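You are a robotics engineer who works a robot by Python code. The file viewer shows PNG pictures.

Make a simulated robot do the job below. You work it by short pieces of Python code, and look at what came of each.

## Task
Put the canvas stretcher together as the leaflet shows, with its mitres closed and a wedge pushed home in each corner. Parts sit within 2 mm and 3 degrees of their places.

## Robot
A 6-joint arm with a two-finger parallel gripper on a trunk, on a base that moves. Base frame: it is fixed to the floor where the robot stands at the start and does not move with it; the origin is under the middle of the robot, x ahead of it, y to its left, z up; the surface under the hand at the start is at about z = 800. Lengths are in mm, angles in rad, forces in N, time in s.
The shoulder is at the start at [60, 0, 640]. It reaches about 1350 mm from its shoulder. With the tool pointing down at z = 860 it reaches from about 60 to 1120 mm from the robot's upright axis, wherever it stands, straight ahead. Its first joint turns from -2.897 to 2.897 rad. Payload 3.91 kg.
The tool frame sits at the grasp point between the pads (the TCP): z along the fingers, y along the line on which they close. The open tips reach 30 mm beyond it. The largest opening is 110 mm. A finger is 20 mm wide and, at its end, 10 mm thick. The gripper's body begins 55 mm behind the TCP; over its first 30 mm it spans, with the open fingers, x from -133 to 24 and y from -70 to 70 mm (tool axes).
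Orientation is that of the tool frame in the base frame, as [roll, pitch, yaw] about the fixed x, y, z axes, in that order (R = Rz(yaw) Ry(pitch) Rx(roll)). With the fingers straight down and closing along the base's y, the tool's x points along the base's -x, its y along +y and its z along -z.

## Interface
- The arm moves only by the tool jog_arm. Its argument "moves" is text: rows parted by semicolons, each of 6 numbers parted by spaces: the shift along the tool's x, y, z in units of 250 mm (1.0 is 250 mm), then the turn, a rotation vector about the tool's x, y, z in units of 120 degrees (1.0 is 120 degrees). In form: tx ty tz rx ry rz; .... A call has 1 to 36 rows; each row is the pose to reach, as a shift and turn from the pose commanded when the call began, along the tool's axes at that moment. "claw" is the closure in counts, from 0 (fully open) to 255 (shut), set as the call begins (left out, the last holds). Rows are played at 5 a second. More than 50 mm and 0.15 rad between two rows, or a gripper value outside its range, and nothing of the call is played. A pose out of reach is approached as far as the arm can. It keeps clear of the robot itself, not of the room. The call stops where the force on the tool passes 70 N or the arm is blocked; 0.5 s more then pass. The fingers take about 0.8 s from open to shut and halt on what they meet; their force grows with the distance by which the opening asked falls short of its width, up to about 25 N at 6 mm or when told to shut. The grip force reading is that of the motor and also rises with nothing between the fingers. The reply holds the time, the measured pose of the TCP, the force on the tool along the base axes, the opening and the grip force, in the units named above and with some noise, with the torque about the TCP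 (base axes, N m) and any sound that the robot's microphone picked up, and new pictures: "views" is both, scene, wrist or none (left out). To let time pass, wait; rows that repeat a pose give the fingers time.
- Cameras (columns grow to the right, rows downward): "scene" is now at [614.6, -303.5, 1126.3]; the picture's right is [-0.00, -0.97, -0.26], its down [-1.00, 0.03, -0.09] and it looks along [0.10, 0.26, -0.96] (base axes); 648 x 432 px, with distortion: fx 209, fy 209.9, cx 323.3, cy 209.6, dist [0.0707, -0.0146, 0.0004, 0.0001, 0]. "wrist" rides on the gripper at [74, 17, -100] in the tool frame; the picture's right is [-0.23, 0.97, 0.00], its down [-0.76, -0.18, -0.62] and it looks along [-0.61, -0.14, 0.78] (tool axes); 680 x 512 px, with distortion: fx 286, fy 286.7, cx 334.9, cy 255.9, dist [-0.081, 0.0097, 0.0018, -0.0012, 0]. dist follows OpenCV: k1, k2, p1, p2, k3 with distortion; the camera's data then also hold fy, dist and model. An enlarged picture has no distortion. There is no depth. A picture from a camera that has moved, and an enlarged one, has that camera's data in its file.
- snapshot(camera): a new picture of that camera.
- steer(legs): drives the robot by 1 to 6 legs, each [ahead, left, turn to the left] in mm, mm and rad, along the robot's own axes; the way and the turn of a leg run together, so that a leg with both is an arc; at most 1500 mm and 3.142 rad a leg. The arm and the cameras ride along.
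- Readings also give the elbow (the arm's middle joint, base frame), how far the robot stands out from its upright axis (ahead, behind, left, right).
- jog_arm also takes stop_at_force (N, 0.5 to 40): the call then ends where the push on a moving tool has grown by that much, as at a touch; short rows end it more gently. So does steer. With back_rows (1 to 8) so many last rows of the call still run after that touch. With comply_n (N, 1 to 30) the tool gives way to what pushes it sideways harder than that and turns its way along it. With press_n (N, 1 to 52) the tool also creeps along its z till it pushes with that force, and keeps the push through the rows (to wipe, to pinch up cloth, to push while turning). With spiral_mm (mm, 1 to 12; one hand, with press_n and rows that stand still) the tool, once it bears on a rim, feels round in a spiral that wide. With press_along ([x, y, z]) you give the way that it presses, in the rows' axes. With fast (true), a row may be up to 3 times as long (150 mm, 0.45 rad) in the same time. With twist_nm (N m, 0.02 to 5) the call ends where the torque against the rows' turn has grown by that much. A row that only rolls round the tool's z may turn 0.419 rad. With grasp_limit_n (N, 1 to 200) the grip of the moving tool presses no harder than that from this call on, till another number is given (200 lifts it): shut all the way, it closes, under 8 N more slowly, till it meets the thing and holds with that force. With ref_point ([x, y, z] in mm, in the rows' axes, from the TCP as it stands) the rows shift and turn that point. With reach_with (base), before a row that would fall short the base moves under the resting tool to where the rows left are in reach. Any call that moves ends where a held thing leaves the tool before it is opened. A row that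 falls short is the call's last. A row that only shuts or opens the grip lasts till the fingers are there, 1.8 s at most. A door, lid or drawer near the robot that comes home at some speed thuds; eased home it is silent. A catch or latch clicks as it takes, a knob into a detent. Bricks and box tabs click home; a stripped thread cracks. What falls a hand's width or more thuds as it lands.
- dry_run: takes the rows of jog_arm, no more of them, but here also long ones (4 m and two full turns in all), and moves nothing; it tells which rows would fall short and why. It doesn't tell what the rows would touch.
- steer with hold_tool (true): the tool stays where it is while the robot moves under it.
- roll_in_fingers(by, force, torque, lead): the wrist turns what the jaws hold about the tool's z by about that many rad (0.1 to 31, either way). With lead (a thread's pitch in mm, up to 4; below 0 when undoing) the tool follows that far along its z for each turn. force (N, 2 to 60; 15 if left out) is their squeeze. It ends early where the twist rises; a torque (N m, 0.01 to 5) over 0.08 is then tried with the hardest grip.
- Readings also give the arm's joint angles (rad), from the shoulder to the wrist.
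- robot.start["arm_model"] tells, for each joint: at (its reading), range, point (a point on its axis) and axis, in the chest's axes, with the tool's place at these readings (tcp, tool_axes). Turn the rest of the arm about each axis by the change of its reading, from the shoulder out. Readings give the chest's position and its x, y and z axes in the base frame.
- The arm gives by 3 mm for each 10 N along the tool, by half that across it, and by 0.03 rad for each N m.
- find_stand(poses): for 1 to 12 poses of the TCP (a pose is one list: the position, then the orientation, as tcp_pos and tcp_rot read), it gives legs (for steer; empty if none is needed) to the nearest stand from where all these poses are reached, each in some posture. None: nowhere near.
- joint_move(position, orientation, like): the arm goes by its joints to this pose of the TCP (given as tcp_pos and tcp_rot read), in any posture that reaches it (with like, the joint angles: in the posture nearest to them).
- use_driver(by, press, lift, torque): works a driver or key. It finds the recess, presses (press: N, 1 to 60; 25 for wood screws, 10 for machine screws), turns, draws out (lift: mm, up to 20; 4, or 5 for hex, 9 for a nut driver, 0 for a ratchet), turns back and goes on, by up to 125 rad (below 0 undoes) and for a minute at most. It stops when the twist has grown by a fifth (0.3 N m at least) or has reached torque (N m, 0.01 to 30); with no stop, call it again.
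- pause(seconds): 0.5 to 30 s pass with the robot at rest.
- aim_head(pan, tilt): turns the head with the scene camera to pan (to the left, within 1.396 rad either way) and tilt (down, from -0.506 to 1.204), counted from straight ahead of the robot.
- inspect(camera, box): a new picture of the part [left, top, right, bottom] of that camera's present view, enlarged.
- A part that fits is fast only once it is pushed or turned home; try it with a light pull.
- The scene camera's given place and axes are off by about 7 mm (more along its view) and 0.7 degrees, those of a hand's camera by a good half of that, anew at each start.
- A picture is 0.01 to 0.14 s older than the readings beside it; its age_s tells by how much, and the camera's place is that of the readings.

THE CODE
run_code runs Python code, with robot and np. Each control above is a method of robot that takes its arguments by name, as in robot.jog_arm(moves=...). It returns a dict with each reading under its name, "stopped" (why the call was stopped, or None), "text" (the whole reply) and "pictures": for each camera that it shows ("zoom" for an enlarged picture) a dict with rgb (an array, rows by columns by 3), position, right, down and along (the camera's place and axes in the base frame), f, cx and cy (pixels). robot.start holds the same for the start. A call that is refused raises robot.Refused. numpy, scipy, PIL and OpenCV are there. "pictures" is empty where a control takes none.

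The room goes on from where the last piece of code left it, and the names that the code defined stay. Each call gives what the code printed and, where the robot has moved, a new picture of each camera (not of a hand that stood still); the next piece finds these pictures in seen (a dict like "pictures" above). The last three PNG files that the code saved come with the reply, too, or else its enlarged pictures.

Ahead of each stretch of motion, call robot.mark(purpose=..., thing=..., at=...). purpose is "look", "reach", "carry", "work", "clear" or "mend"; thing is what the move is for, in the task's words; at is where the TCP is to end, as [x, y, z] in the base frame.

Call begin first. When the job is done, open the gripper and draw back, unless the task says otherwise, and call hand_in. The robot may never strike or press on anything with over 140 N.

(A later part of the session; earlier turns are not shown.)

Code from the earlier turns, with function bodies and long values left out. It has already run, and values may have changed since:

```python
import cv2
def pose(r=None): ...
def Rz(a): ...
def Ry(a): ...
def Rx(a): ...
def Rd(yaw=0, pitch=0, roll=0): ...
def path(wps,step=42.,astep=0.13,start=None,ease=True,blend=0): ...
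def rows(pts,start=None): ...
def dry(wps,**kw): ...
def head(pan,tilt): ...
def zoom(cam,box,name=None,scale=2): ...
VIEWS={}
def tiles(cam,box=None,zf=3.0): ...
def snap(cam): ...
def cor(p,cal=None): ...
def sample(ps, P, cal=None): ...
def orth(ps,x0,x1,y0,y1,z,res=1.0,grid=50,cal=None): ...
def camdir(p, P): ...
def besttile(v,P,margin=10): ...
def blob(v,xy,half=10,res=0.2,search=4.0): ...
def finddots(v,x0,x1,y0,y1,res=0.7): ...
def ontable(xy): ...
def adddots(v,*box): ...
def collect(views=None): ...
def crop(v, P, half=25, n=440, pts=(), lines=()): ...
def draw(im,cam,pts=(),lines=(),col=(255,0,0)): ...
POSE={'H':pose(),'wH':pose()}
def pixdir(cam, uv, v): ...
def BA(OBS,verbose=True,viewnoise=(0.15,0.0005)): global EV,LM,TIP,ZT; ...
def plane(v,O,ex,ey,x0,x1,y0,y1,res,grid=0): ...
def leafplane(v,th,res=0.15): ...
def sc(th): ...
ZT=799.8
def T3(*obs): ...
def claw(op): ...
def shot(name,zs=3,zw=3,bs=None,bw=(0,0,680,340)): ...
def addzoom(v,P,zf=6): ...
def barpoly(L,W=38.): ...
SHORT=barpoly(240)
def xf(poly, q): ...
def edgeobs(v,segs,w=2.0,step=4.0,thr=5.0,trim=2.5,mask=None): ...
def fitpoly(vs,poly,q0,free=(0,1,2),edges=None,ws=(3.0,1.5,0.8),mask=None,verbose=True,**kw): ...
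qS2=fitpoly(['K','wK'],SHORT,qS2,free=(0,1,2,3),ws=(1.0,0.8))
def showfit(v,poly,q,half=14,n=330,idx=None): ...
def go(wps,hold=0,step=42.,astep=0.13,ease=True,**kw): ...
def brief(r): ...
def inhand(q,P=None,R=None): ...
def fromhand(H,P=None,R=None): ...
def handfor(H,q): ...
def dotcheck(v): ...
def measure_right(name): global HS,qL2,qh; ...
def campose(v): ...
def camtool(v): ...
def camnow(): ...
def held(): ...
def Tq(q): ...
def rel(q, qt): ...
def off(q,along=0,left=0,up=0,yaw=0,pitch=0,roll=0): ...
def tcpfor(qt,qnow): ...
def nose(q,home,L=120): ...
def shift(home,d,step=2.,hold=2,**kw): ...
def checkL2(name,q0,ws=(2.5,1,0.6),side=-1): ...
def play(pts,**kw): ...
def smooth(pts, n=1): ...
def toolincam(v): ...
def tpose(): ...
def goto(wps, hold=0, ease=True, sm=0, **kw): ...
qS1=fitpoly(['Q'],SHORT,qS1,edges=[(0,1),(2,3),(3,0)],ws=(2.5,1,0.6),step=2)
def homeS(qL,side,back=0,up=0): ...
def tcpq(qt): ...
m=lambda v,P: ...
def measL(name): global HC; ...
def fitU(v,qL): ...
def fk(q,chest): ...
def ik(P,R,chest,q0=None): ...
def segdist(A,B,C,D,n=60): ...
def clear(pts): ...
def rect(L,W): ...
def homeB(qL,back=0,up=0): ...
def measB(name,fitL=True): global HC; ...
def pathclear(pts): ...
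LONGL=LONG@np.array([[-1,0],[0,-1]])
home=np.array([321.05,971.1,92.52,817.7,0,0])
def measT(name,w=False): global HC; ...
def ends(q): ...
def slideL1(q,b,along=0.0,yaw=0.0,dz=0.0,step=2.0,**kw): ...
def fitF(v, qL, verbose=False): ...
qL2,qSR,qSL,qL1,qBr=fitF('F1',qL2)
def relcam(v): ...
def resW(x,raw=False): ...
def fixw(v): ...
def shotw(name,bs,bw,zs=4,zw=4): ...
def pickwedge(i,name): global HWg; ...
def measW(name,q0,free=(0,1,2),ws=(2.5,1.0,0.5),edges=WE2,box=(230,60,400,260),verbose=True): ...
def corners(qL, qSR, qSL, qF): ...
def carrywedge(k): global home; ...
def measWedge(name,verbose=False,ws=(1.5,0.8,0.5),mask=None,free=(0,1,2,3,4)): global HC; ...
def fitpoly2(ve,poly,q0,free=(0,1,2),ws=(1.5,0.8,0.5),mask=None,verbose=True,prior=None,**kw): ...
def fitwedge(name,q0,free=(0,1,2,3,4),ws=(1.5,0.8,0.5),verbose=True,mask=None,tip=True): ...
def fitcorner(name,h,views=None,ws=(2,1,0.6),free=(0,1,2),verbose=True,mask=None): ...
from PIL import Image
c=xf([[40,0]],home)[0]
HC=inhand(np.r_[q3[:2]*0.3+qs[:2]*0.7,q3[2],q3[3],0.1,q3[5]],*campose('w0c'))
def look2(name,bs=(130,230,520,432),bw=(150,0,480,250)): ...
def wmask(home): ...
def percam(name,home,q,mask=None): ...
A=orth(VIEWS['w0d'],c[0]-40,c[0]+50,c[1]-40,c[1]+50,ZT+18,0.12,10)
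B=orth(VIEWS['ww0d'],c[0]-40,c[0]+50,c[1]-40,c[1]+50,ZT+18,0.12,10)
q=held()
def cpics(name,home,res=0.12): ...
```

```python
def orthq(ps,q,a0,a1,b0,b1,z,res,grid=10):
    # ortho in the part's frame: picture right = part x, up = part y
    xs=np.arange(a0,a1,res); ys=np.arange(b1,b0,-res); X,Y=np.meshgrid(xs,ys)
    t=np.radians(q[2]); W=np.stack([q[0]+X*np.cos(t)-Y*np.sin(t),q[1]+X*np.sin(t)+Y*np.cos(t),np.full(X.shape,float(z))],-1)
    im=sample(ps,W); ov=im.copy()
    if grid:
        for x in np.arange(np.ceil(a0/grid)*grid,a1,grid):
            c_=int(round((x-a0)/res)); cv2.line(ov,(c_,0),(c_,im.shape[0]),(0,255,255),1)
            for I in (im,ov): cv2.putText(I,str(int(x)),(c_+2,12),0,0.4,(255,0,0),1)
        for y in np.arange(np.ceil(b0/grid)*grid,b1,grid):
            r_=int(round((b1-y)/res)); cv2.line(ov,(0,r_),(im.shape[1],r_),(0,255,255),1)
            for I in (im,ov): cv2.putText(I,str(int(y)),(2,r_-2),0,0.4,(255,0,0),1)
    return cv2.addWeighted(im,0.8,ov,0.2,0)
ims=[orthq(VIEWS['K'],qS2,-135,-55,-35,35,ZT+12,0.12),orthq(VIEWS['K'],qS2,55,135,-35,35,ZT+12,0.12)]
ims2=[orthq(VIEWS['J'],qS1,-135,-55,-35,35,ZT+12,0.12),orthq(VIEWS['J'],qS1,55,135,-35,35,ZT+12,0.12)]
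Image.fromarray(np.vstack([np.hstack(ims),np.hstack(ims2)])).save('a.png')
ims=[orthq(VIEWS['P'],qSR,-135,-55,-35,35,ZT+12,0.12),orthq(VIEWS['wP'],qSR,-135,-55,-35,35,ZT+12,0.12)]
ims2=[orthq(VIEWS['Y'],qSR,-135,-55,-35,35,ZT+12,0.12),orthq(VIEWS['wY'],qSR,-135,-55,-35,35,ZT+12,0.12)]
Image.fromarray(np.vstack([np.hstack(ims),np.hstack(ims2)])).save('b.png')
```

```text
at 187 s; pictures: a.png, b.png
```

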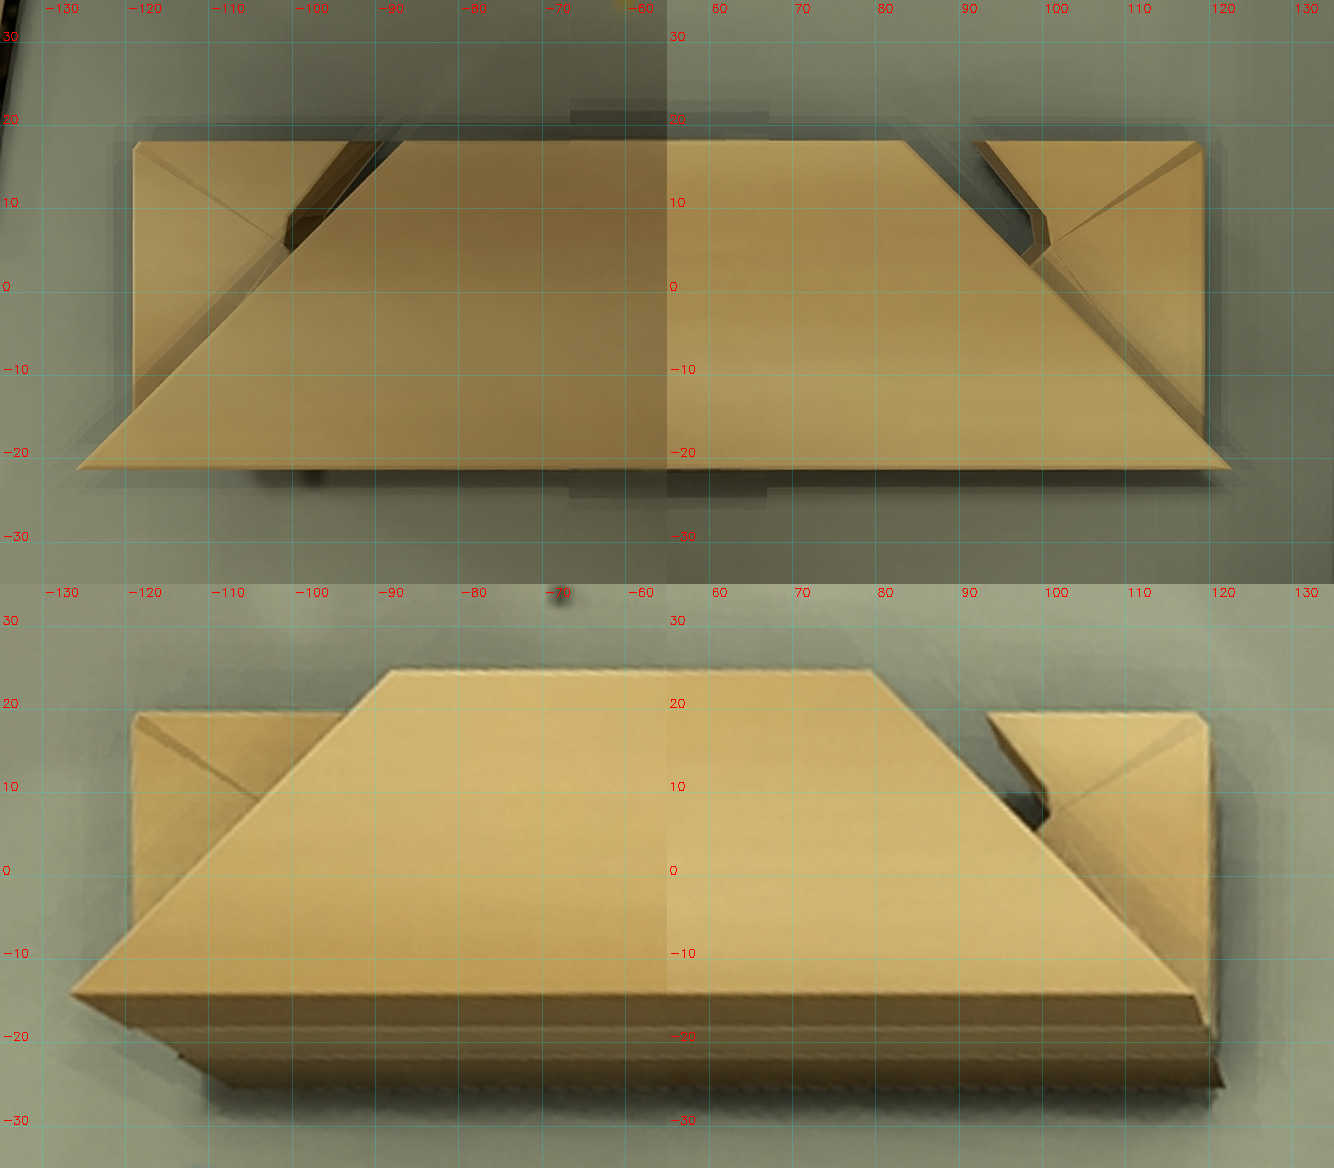

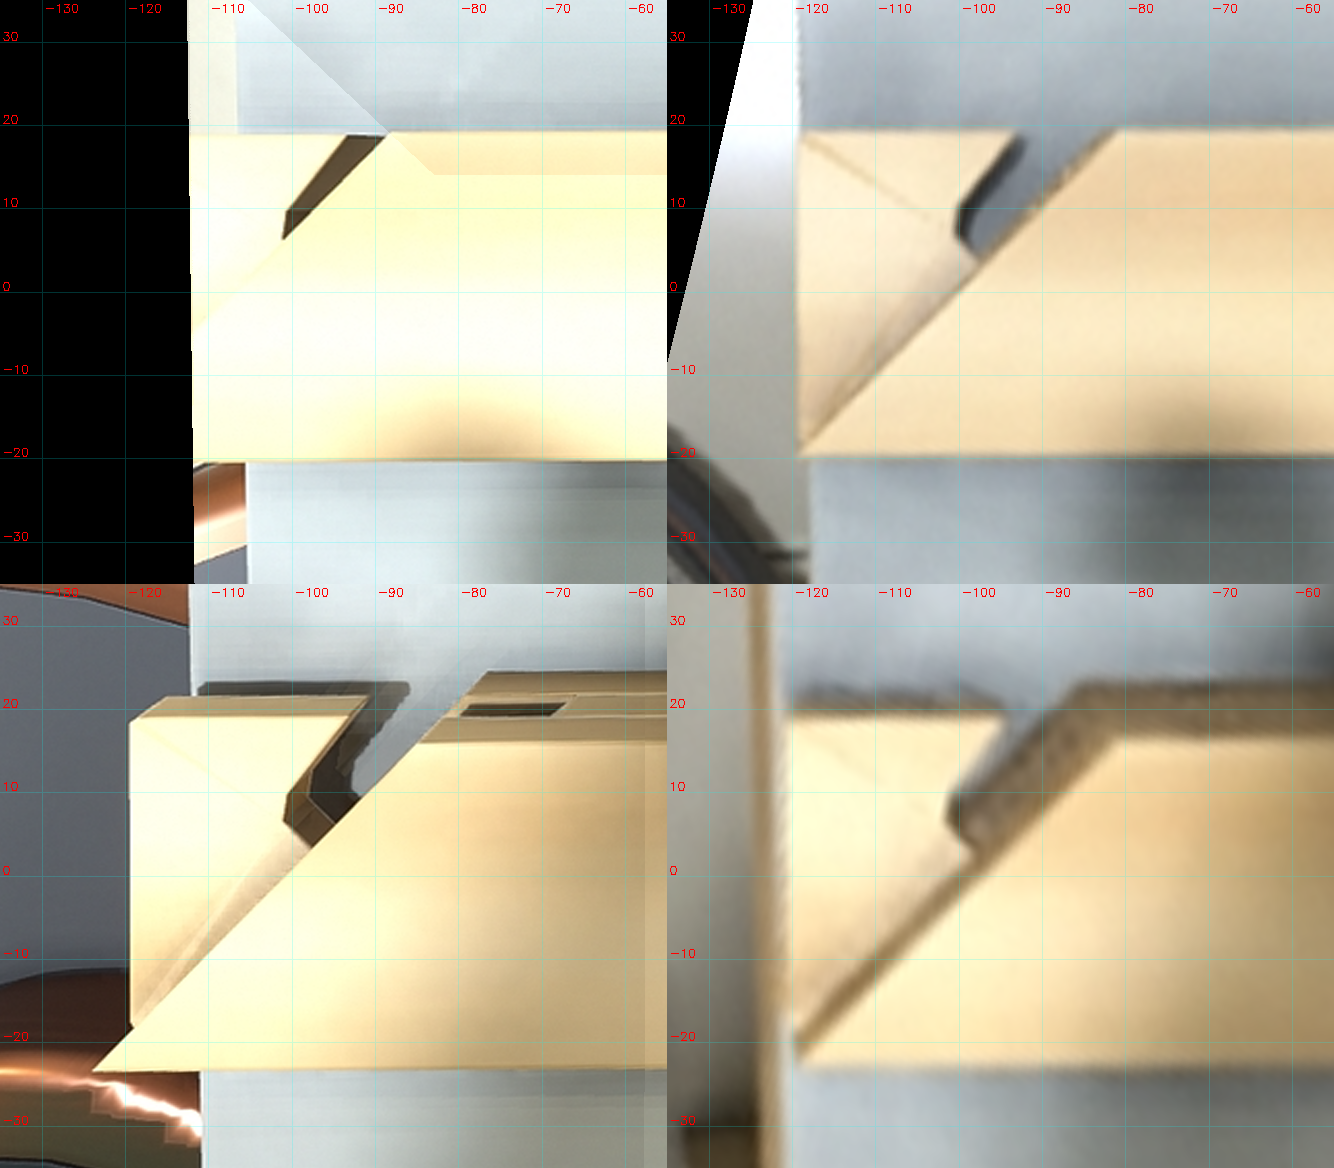

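```python
def barh(name,qR,qF):
    out=[]
    for nm,poly,q0,ed,vi in (('right',SHORT,qR,[(2,3),(3,0)],3),('front',LONGL,qF,[(1,2),(2,3)],2)):
        V0=xf(poly,q0)[vi]; m=lambda v,P:np.linalg.norm((P-V0)[:2])<17
        vs=[]
        for v in (name,'w'+name):
            f=fitpoly2({v:ed},poly,q0,free=(0,1),ws=(1.5,0.8,0.5),step=1.0,trim=1.5,thr=3,mask=m,verbose=True); vs.append(xf(poly,f)[vi])
        Pc=campose(name)[0]; Pw=VIEWS['w'+name][0]['position']
        d1=vs[0]-Pc; d2=vs[1]-Pw; t=np.linalg.lstsq(np.c_[d1,-d2],Pw-Pc,rcond=None)[0]; X1=Pc+t[0]*d1; X2=Pw+t[1]*d2
        print(name,nm,vs[0].round(2),vs[1].round(2),'->',((X1+X2)/2).round(2),'miss',np.linalg.norm(X1-X2).round(2)); out.append((X1+X2)/2)
    return out
def atv(poly,vi,v,yaw):
    q=np.array([0,0,yaw,ZT+18,0,0.]); q[:2]=np.array(v)-xf(poly,q)[vi][:2]; return q
barh('w0c',atv(SHORT,3,(344.9,859.7),2.1),atv(LONGL,2,(344.9,859.7),92.2))
barh('w0d',atv(SHORT,3,(343.5,858.3),2.6),atv(LONGL,2,(344.8,860.1),92.2))
barh('w0f',atv(SHORT,3,(337.8,851.6),4.8),atv(LONGL,2,(343.8,860.1),92.0))
print(campose('w0f')[0],VIEWS['ww0f'][0]['position'])
VIEWS['w0g']=[snap('scene')]+tiles('scene',None,3); POSE['w0g']=pose()
VIEWS['ww0g']=[snap('wrist')]+tiles('wrist',[100,0,680,370],3); fixw('w0g')
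B=orth(VIEWS['ww0g'],280,560,790,1150,ZT+18,0.3,20); Image.fromarray(B).save('b.png')
z=robot.inspect(camera='scene',box=[270,350,378,422])['pictures']['zoom']; Image.fromarray(z['rgb']).resize((1296,864),Image.BICUBIC).save('s.png')
```

```text
fit [428.24 843.55   2.1  817.69   0.     0.  ] | w0c(2-3):16/0.05 w0c(3-0):11/0.01
fit [427.89 844.23   2.1  817.69   0.     0.  ] | ww0c(2-3):16/-0.01 ww0c(3-0):17/0.00
w0c right [345.6  859.54 817.69] [345.25 860.21 817.69] -> [345.49 859.94 817.69] miss 0.72
fit [321.68 970.06  92.2  817.69   0.     0.  ] | w0c(1-2):10/-0.02 w0c(2-3):17/0.00
fit [321.58 971.02  92.2  817.69   0.     0.  ] | ww0c(1-2):16/-0.00 ww0c(2-3):16/0.00
w0c front [344.97 858.87 817.69] [344.87 859.83 817.69] -> [345.11 859.56 817.83] miss 0.76
fit [426.87 842.84   2.6  817.69   0.     0.  ] | w0d(2-3):16/0.05 w0d(3-0):17/0.03
fit [426.2  843.19   2.6  817.69   0.     0.  ] | ww0d(2-3):16/-0.00 ww0d(3-0):16/-0.00
w0d right [344.1  858.1  817.69] [343.42 858.45 817.69] -> [343.7  858.18 817.52] miss 0.7
fit [321.71 971.07  92.2  817.69   0.     0.  ] | w0d(1-2):16/0.07 w0d(2-3):16/0.00
fit [321.17 971.72  92.2  817.69   0.     0.  ] | ww0d(1-2):16/-0.00 ww0d(2-3):16/0.00
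w0d front [344.99 859.89 817.69] [344.46 860.53 817.69] -> [344.76 860.22 817.63] miss 0.82
fit [421.69 839.42   4.8  817.69   0.     0.  ] | w0f(2-3):16/0.03 w0f(3-0):17/0.00
fit [420.94 839.78   4.8  817.69   0.     0.  ] | ww0f(2-3):16/-0.00 ww0f(3-0):16/0.00
w0f right [338.38 851.5  817.69] [337.64 851.85 817.69] -> [337.95 851.56 817.49] miss 0.74
fit [321.31 970.73  92.   817.69   0.     0.  ] | w0f(1-2):16/0.00 w0f(2-3):17/0.00
fit [320.8  971.55  92.   817.69   0.     0.  ] | ww0f(1-2):16/0.00 ww0f(2-3):16/0.00
w0f front [344.21 859.46 817.69] [343.7  860.28 817.69] -> [344.03 859.94 817.69] miss 0.94
[418.42927828 936.1488935  867.07950473] [311.90625823 856.5105481  922.38853406]
at 187 s; pictures: b.png, s.png
```

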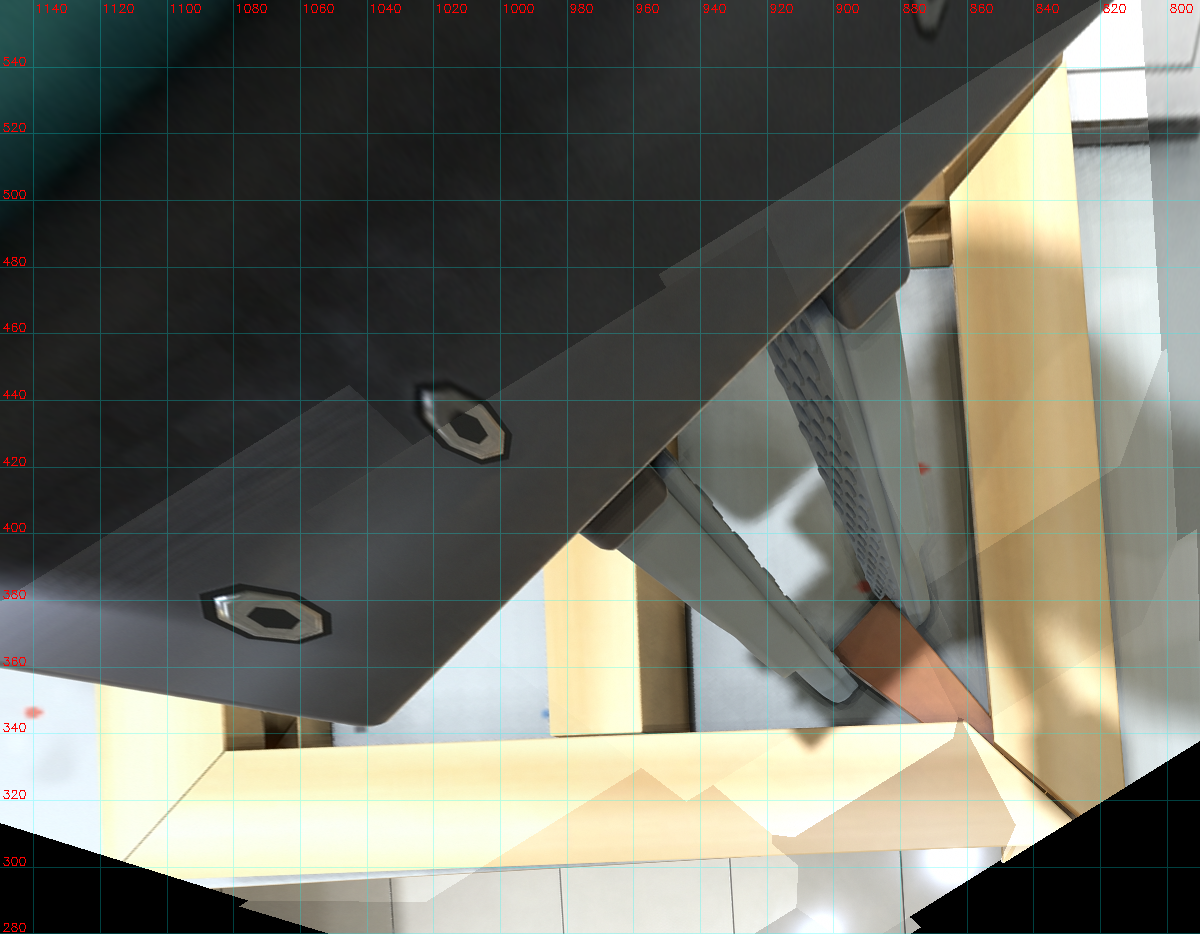

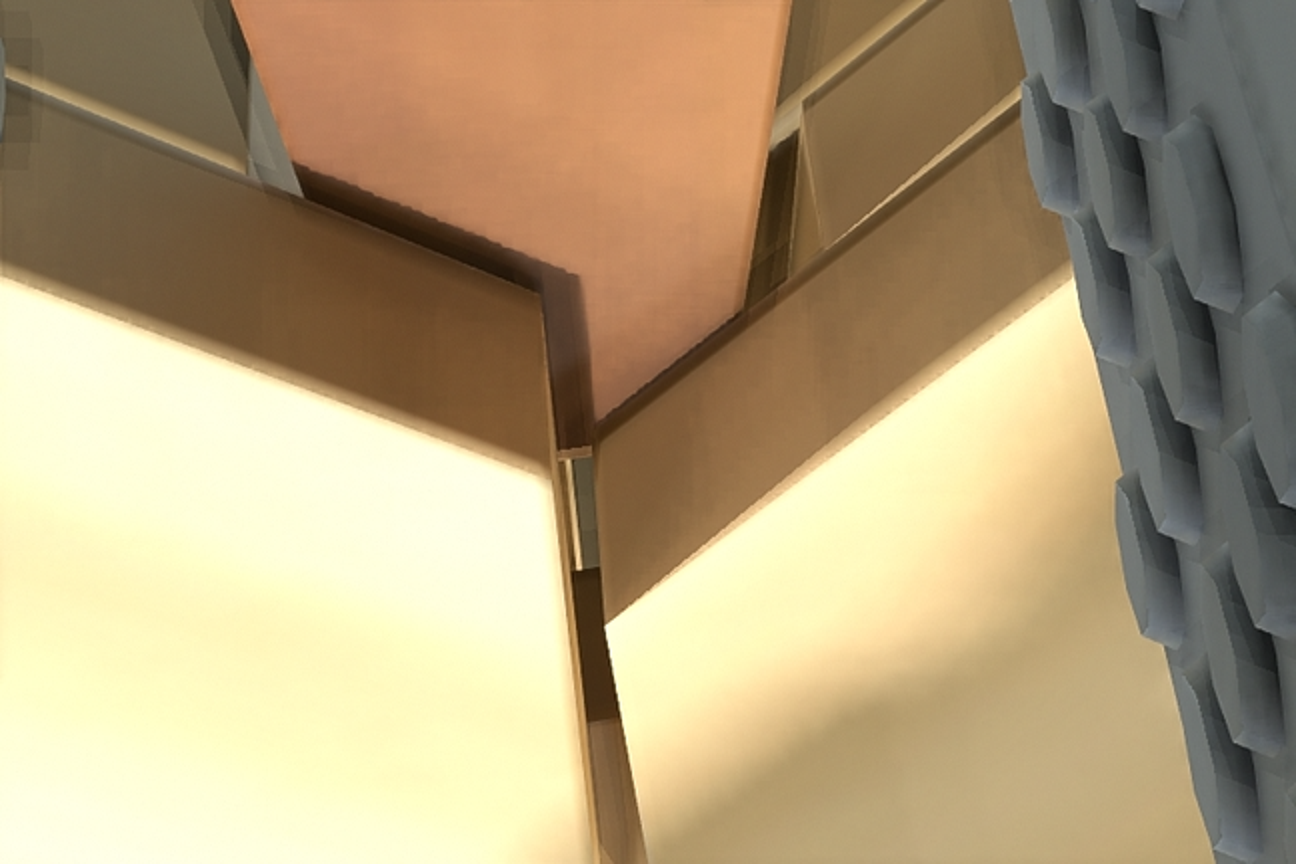

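```python
def inh(name,a0,a1,b0,b1,res=0.04,cam=''):
    q=fromhand(HC,*campose(name)); P,R=Tq(q)
    X,Y=np.meshgrid(np.arange(a0,a1,res),np.arange(b1,b0,-res)); W=P+np.stack([X,Y,0*X],-1)@R.T
    im=sample(VIEWS[cam+name],W).copy()
    for x in range(int(np.ceil(a0/2))*2,int(a1),2):
        c_=int((x-a0)/res); cv2.line(im,(c_,0),(c_,14),(0,255,255),1); cv2.putText(im,str(x),(c_+2,26),0,0.4,(255,0,0),1)
    return im
Image.fromarray(np.vstack([inh(n,30,72,-7,7) for n in ('w0c','w0d','w0f')])).save('a.png')
Image.fromarray(np.hstack([inh(n,-12,6,-15,15,0.045) for n in ('w0c','w0d','w0f')])).save('b.png')
r=robot.pause(seconds=3); print(r['text'])
```

```text
time_s: 189.5
tcp_pos: [378.0, 895.3, 831.5]
tcp_rot: [3.134, 0.008, -2.349]
wrist_force: [-0.2, -0.5, 0.6]
mean force: [0.1, -0.06, 0.0]
wrist_torque: [-0.02, -0.02, -0.02]
opening: 24.8
grip_force: 13.9
joint angles: [-0.96, -0.038, 0.0, 2.059, 0.007, 1.11, 0.164]
elbow: [78.8, 469.6, 1233.8]
robot x, y, heading: [7.2, 452.5, -0.003]
stands out: [475.0, 305.0, 543.0, 305.0]
chest position: [69.7, 452.4, 640.1]
chest axes: [[1.0, -0.0017, -0.002], [0.0017, 1.0, -0.0015], [0.002, 0.0015, 1.0]]
head pan, tilt: [-0.112, 0.45]
at 190 s; pictures: scene, wrist, a.png, b.png
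```

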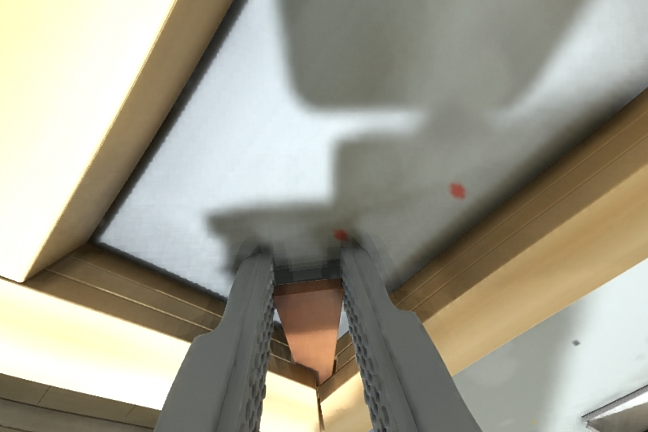

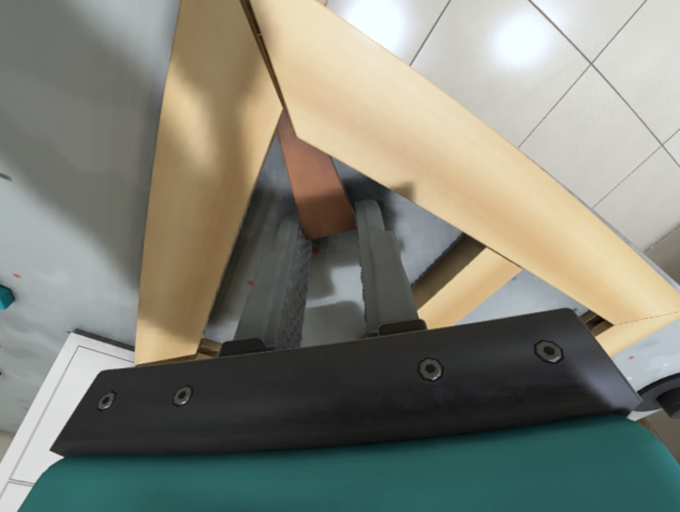

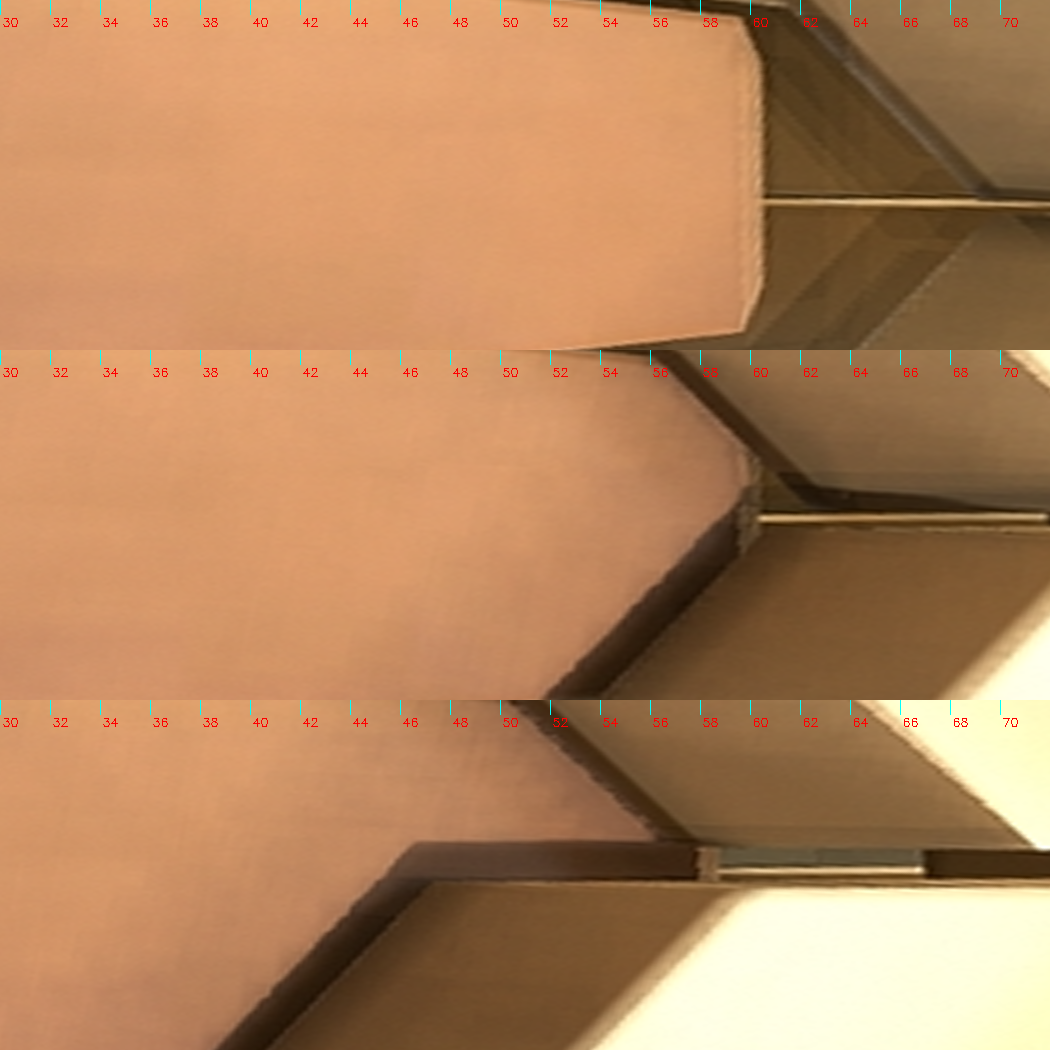

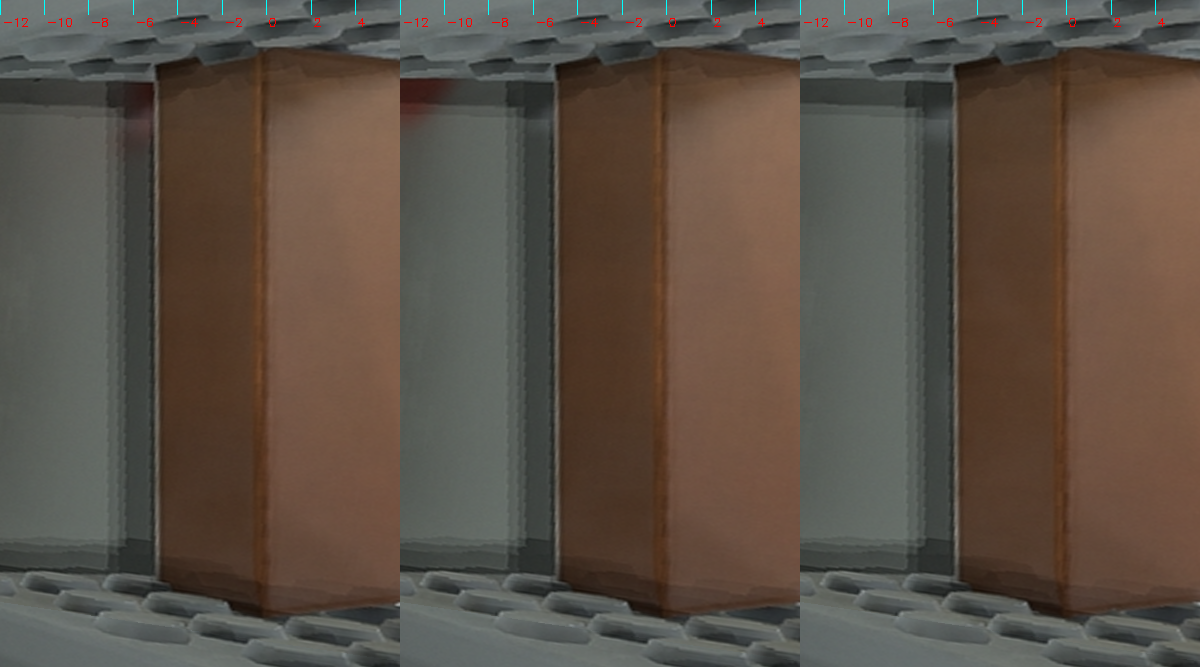

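```python
def relmove(q,steps,hold=2,step=2.,**kw):
    # moves the held part by offsets (along,left,up,yaw,pitch,roll) in its own frame, from the commanded pose
    P,R=pose(); Pt,Rt=tpose(); A,B=Tq(q); wps=[]
    for s in steps:
        A2,B2=Tq(off(q,*s)); D=B2@B.T; wps.append((P+(A2+D@(Pt-A))-Pt,D@R,step))
    return go(wps,hold=hold,ease=False,**kw)
robot.mark(purpose='mend',thing='right short bar, drawn back into its mitre',at=list(tcpq(off(home,-18.5,0,0))[0].round(1)))
q=held()
r=relmove(q,[(-1,0,0,0,0.5,0.7),(-5.5,0,0,0,0.9,0.7)],stop_at_force=4)
def vtx(name,gR,gF,yR=3.,yF=92.1,w=3):
    out=[]
    for poly,q0,ed,vi in ((SHORT,atv(SHORT,3,gR,yR),[(2,3),(3,0)],3),(LONGL,atv(LONGL,2,gF,yF),[(1,2),(2,3)],2)):
        V0=xf(poly,q0)[vi]; m=lambda v,P:np.linalg.norm((P-V0)[:2])<30
        f=fitpoly2({'w'+name:ed},poly,q0,free=(0,1),ws=(w,1.5,0.8,0.5),step=1.0,trim=2.5,thr=3,mask=m,verbose=True); out.append(xf(poly,f)[vi][:2])
    print('right',out[0].round(2),'front',out[1].round(2)); return out
look2('w0h'); print('held',rel(held(),home)); cpics('w0h',home)
Image.fromarray(np.vstack([inh(n,30,72,-7,7) for n in ('w0c','w0f','w0h')])).save('a.png')
```

```text
t 190.7 tcp [381.6, 899.4, 832.0] yaw/pitch/roll 45.30 -0.40 -0.26 F [0.1, -0.6, -0.1] T [0.03, -0.02, 0.03] open 24.8 grip 13.3 stopped None
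    ['mean force: [-0.19, -0.04, -0.17]']
    err [-0.18 -0.32  0.44] [ 0.03  0.01 -0.13] rows 5
held [-13.33  -0.11   0.14  -0.14   1.09   0.68]
at 191 s; pictures: scene, wrist, o.png, s.png, a.png
```

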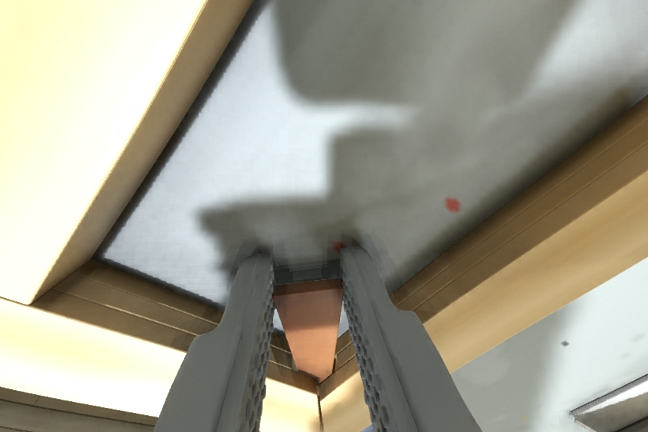

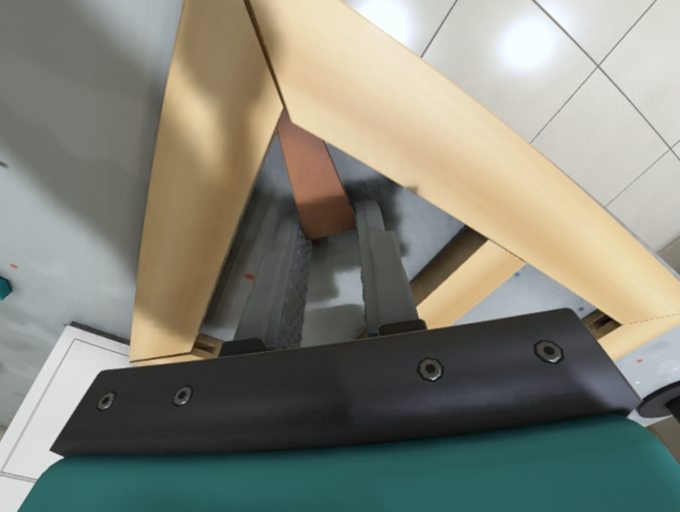

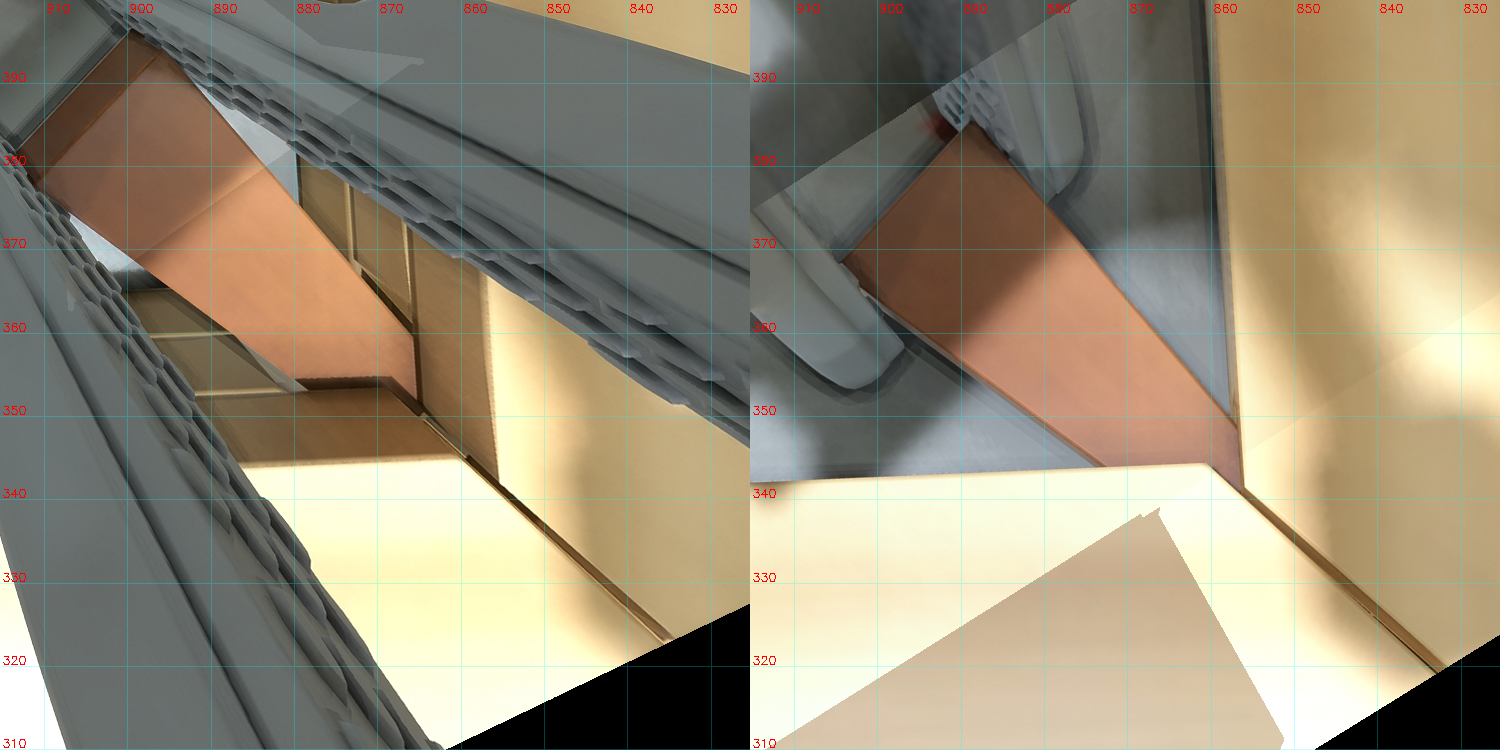

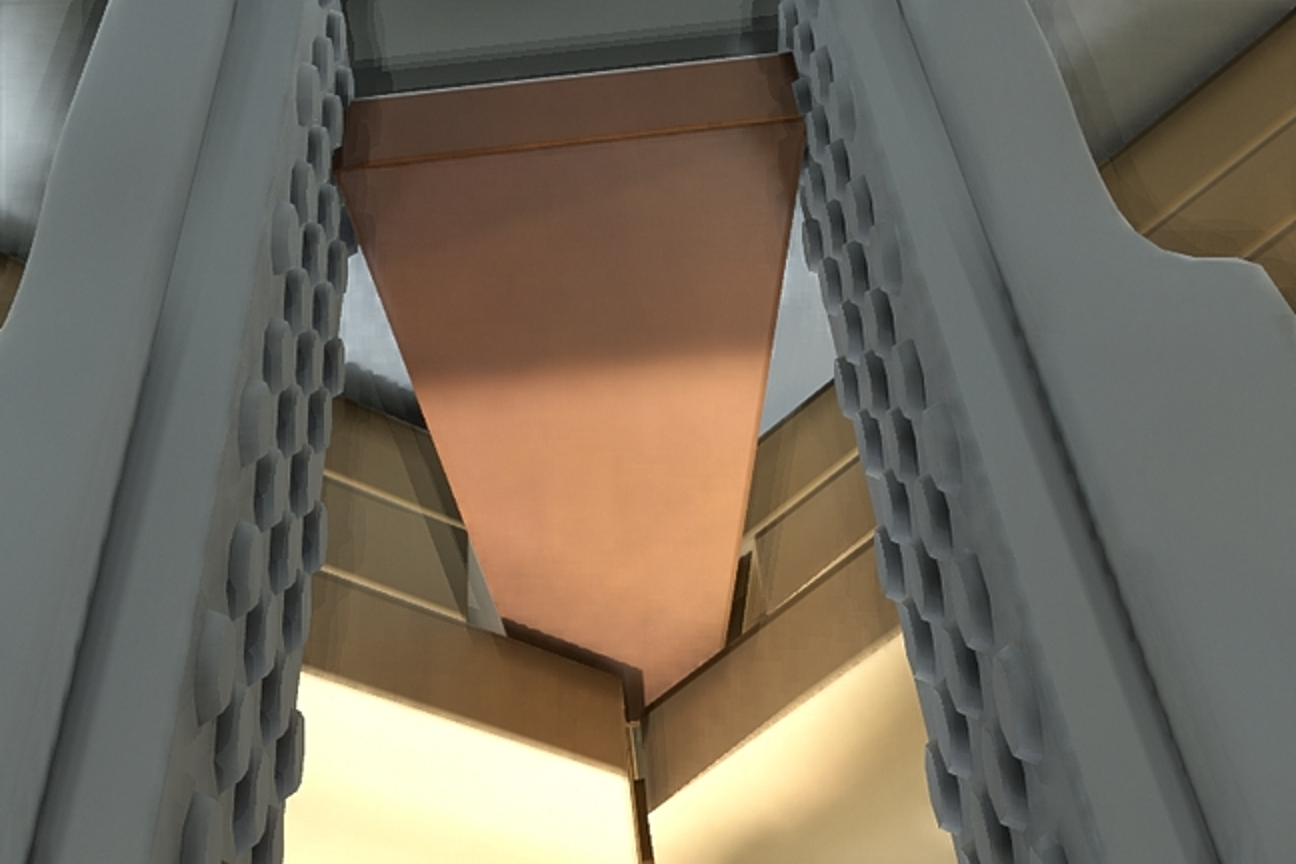

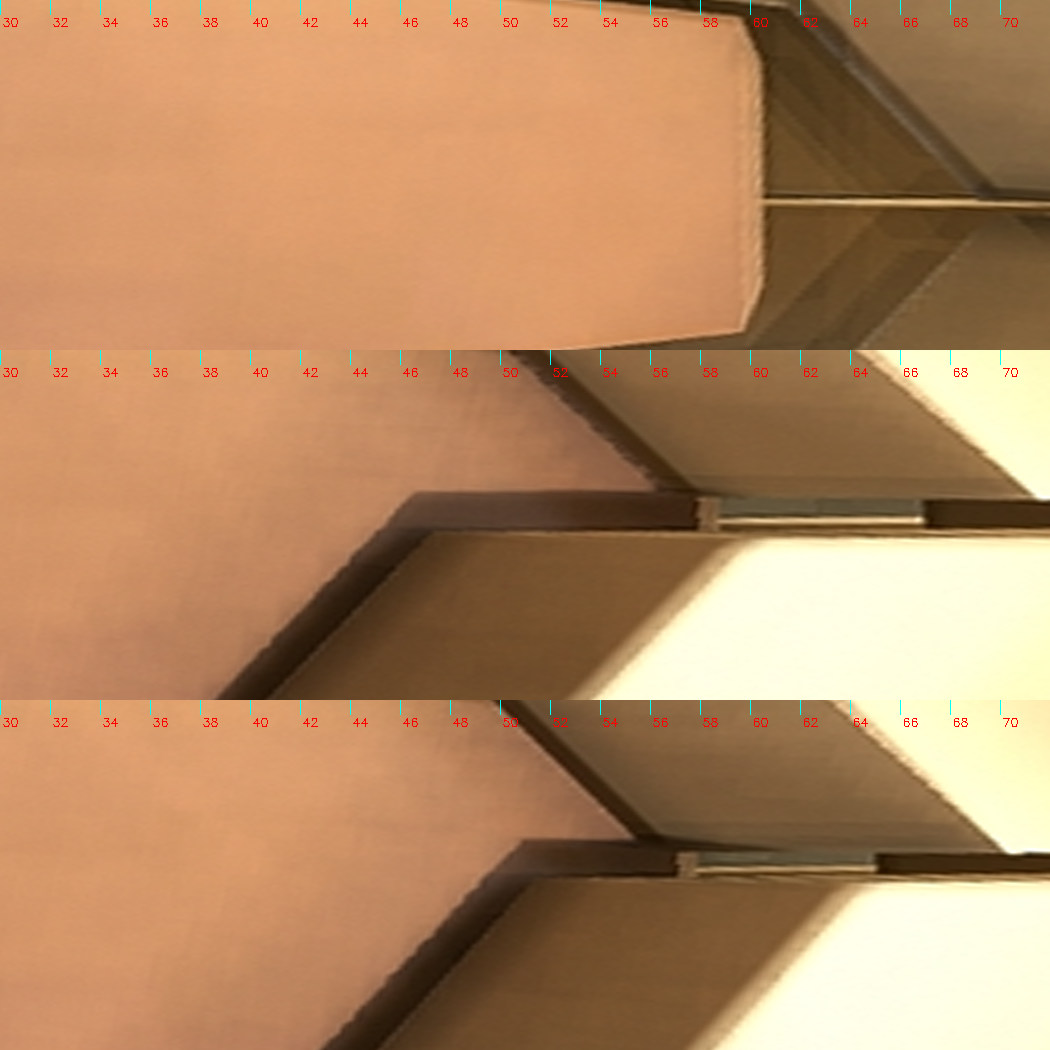

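```python
q=held()
r=relmove(q,[(-1,0,0,0,0.3,0),(-5.6,0,0,0,0.6,0)],stop_at_force=4)
look2('w0i'); print('held',rel(held(),home)); cpics('w0i',home)
Image.fromarray(np.vstack([inh(n,30,72,-7,7) for n in ('w0c','w0h','w0i')])).save('a.png')
vtx('w0i',(345,860),(344.5,860.2),2.2)
VIEWS['w0j']=[snap('scene')]; POSE['w0j']=pose(); VIEWS['ww0j']=[snap('wrist')]+tiles('wrist',[100,0,680,370],3); fixw('w0j')
B=orth(VIEWS['ww0j'],280,560,790,1150,ZT+18,0.3,20); Image.fromarray(B).save('s.png')
```

```text
t 191.9 tcp [387.4, 904.3, 829.9] yaw/pitch/roll 45.35 -1.09 -0.32 F [-0.2, -1.3, -0.7] T [-0.01, 0.0, -0.02] open 24.8 grip 13.6 stopped None
    ['mean force: [-0.41, -0.21, 0.33]']
    err [ 1.84  0.65 -1.98] [-0.09  0.03  0.07] rows 5
held [-19.57   0.14   0.05  -0.14   1.7    0.67]
fit [427.2  842.89   2.2  817.69   0.     0.  ] | ww0i(2-3):29/-0.02 ww0i(3-0):28/0.01
fit [321.34 971.66  92.1  817.69   0.     0.  ] | ww0i(1-2):30/-0.02 ww0i(2-3):28/-0.01
right [344.53 858.73] front [344.43 860.43]
at 192 s; pictures: scene, wrist, o.png, a.png, s.png
```

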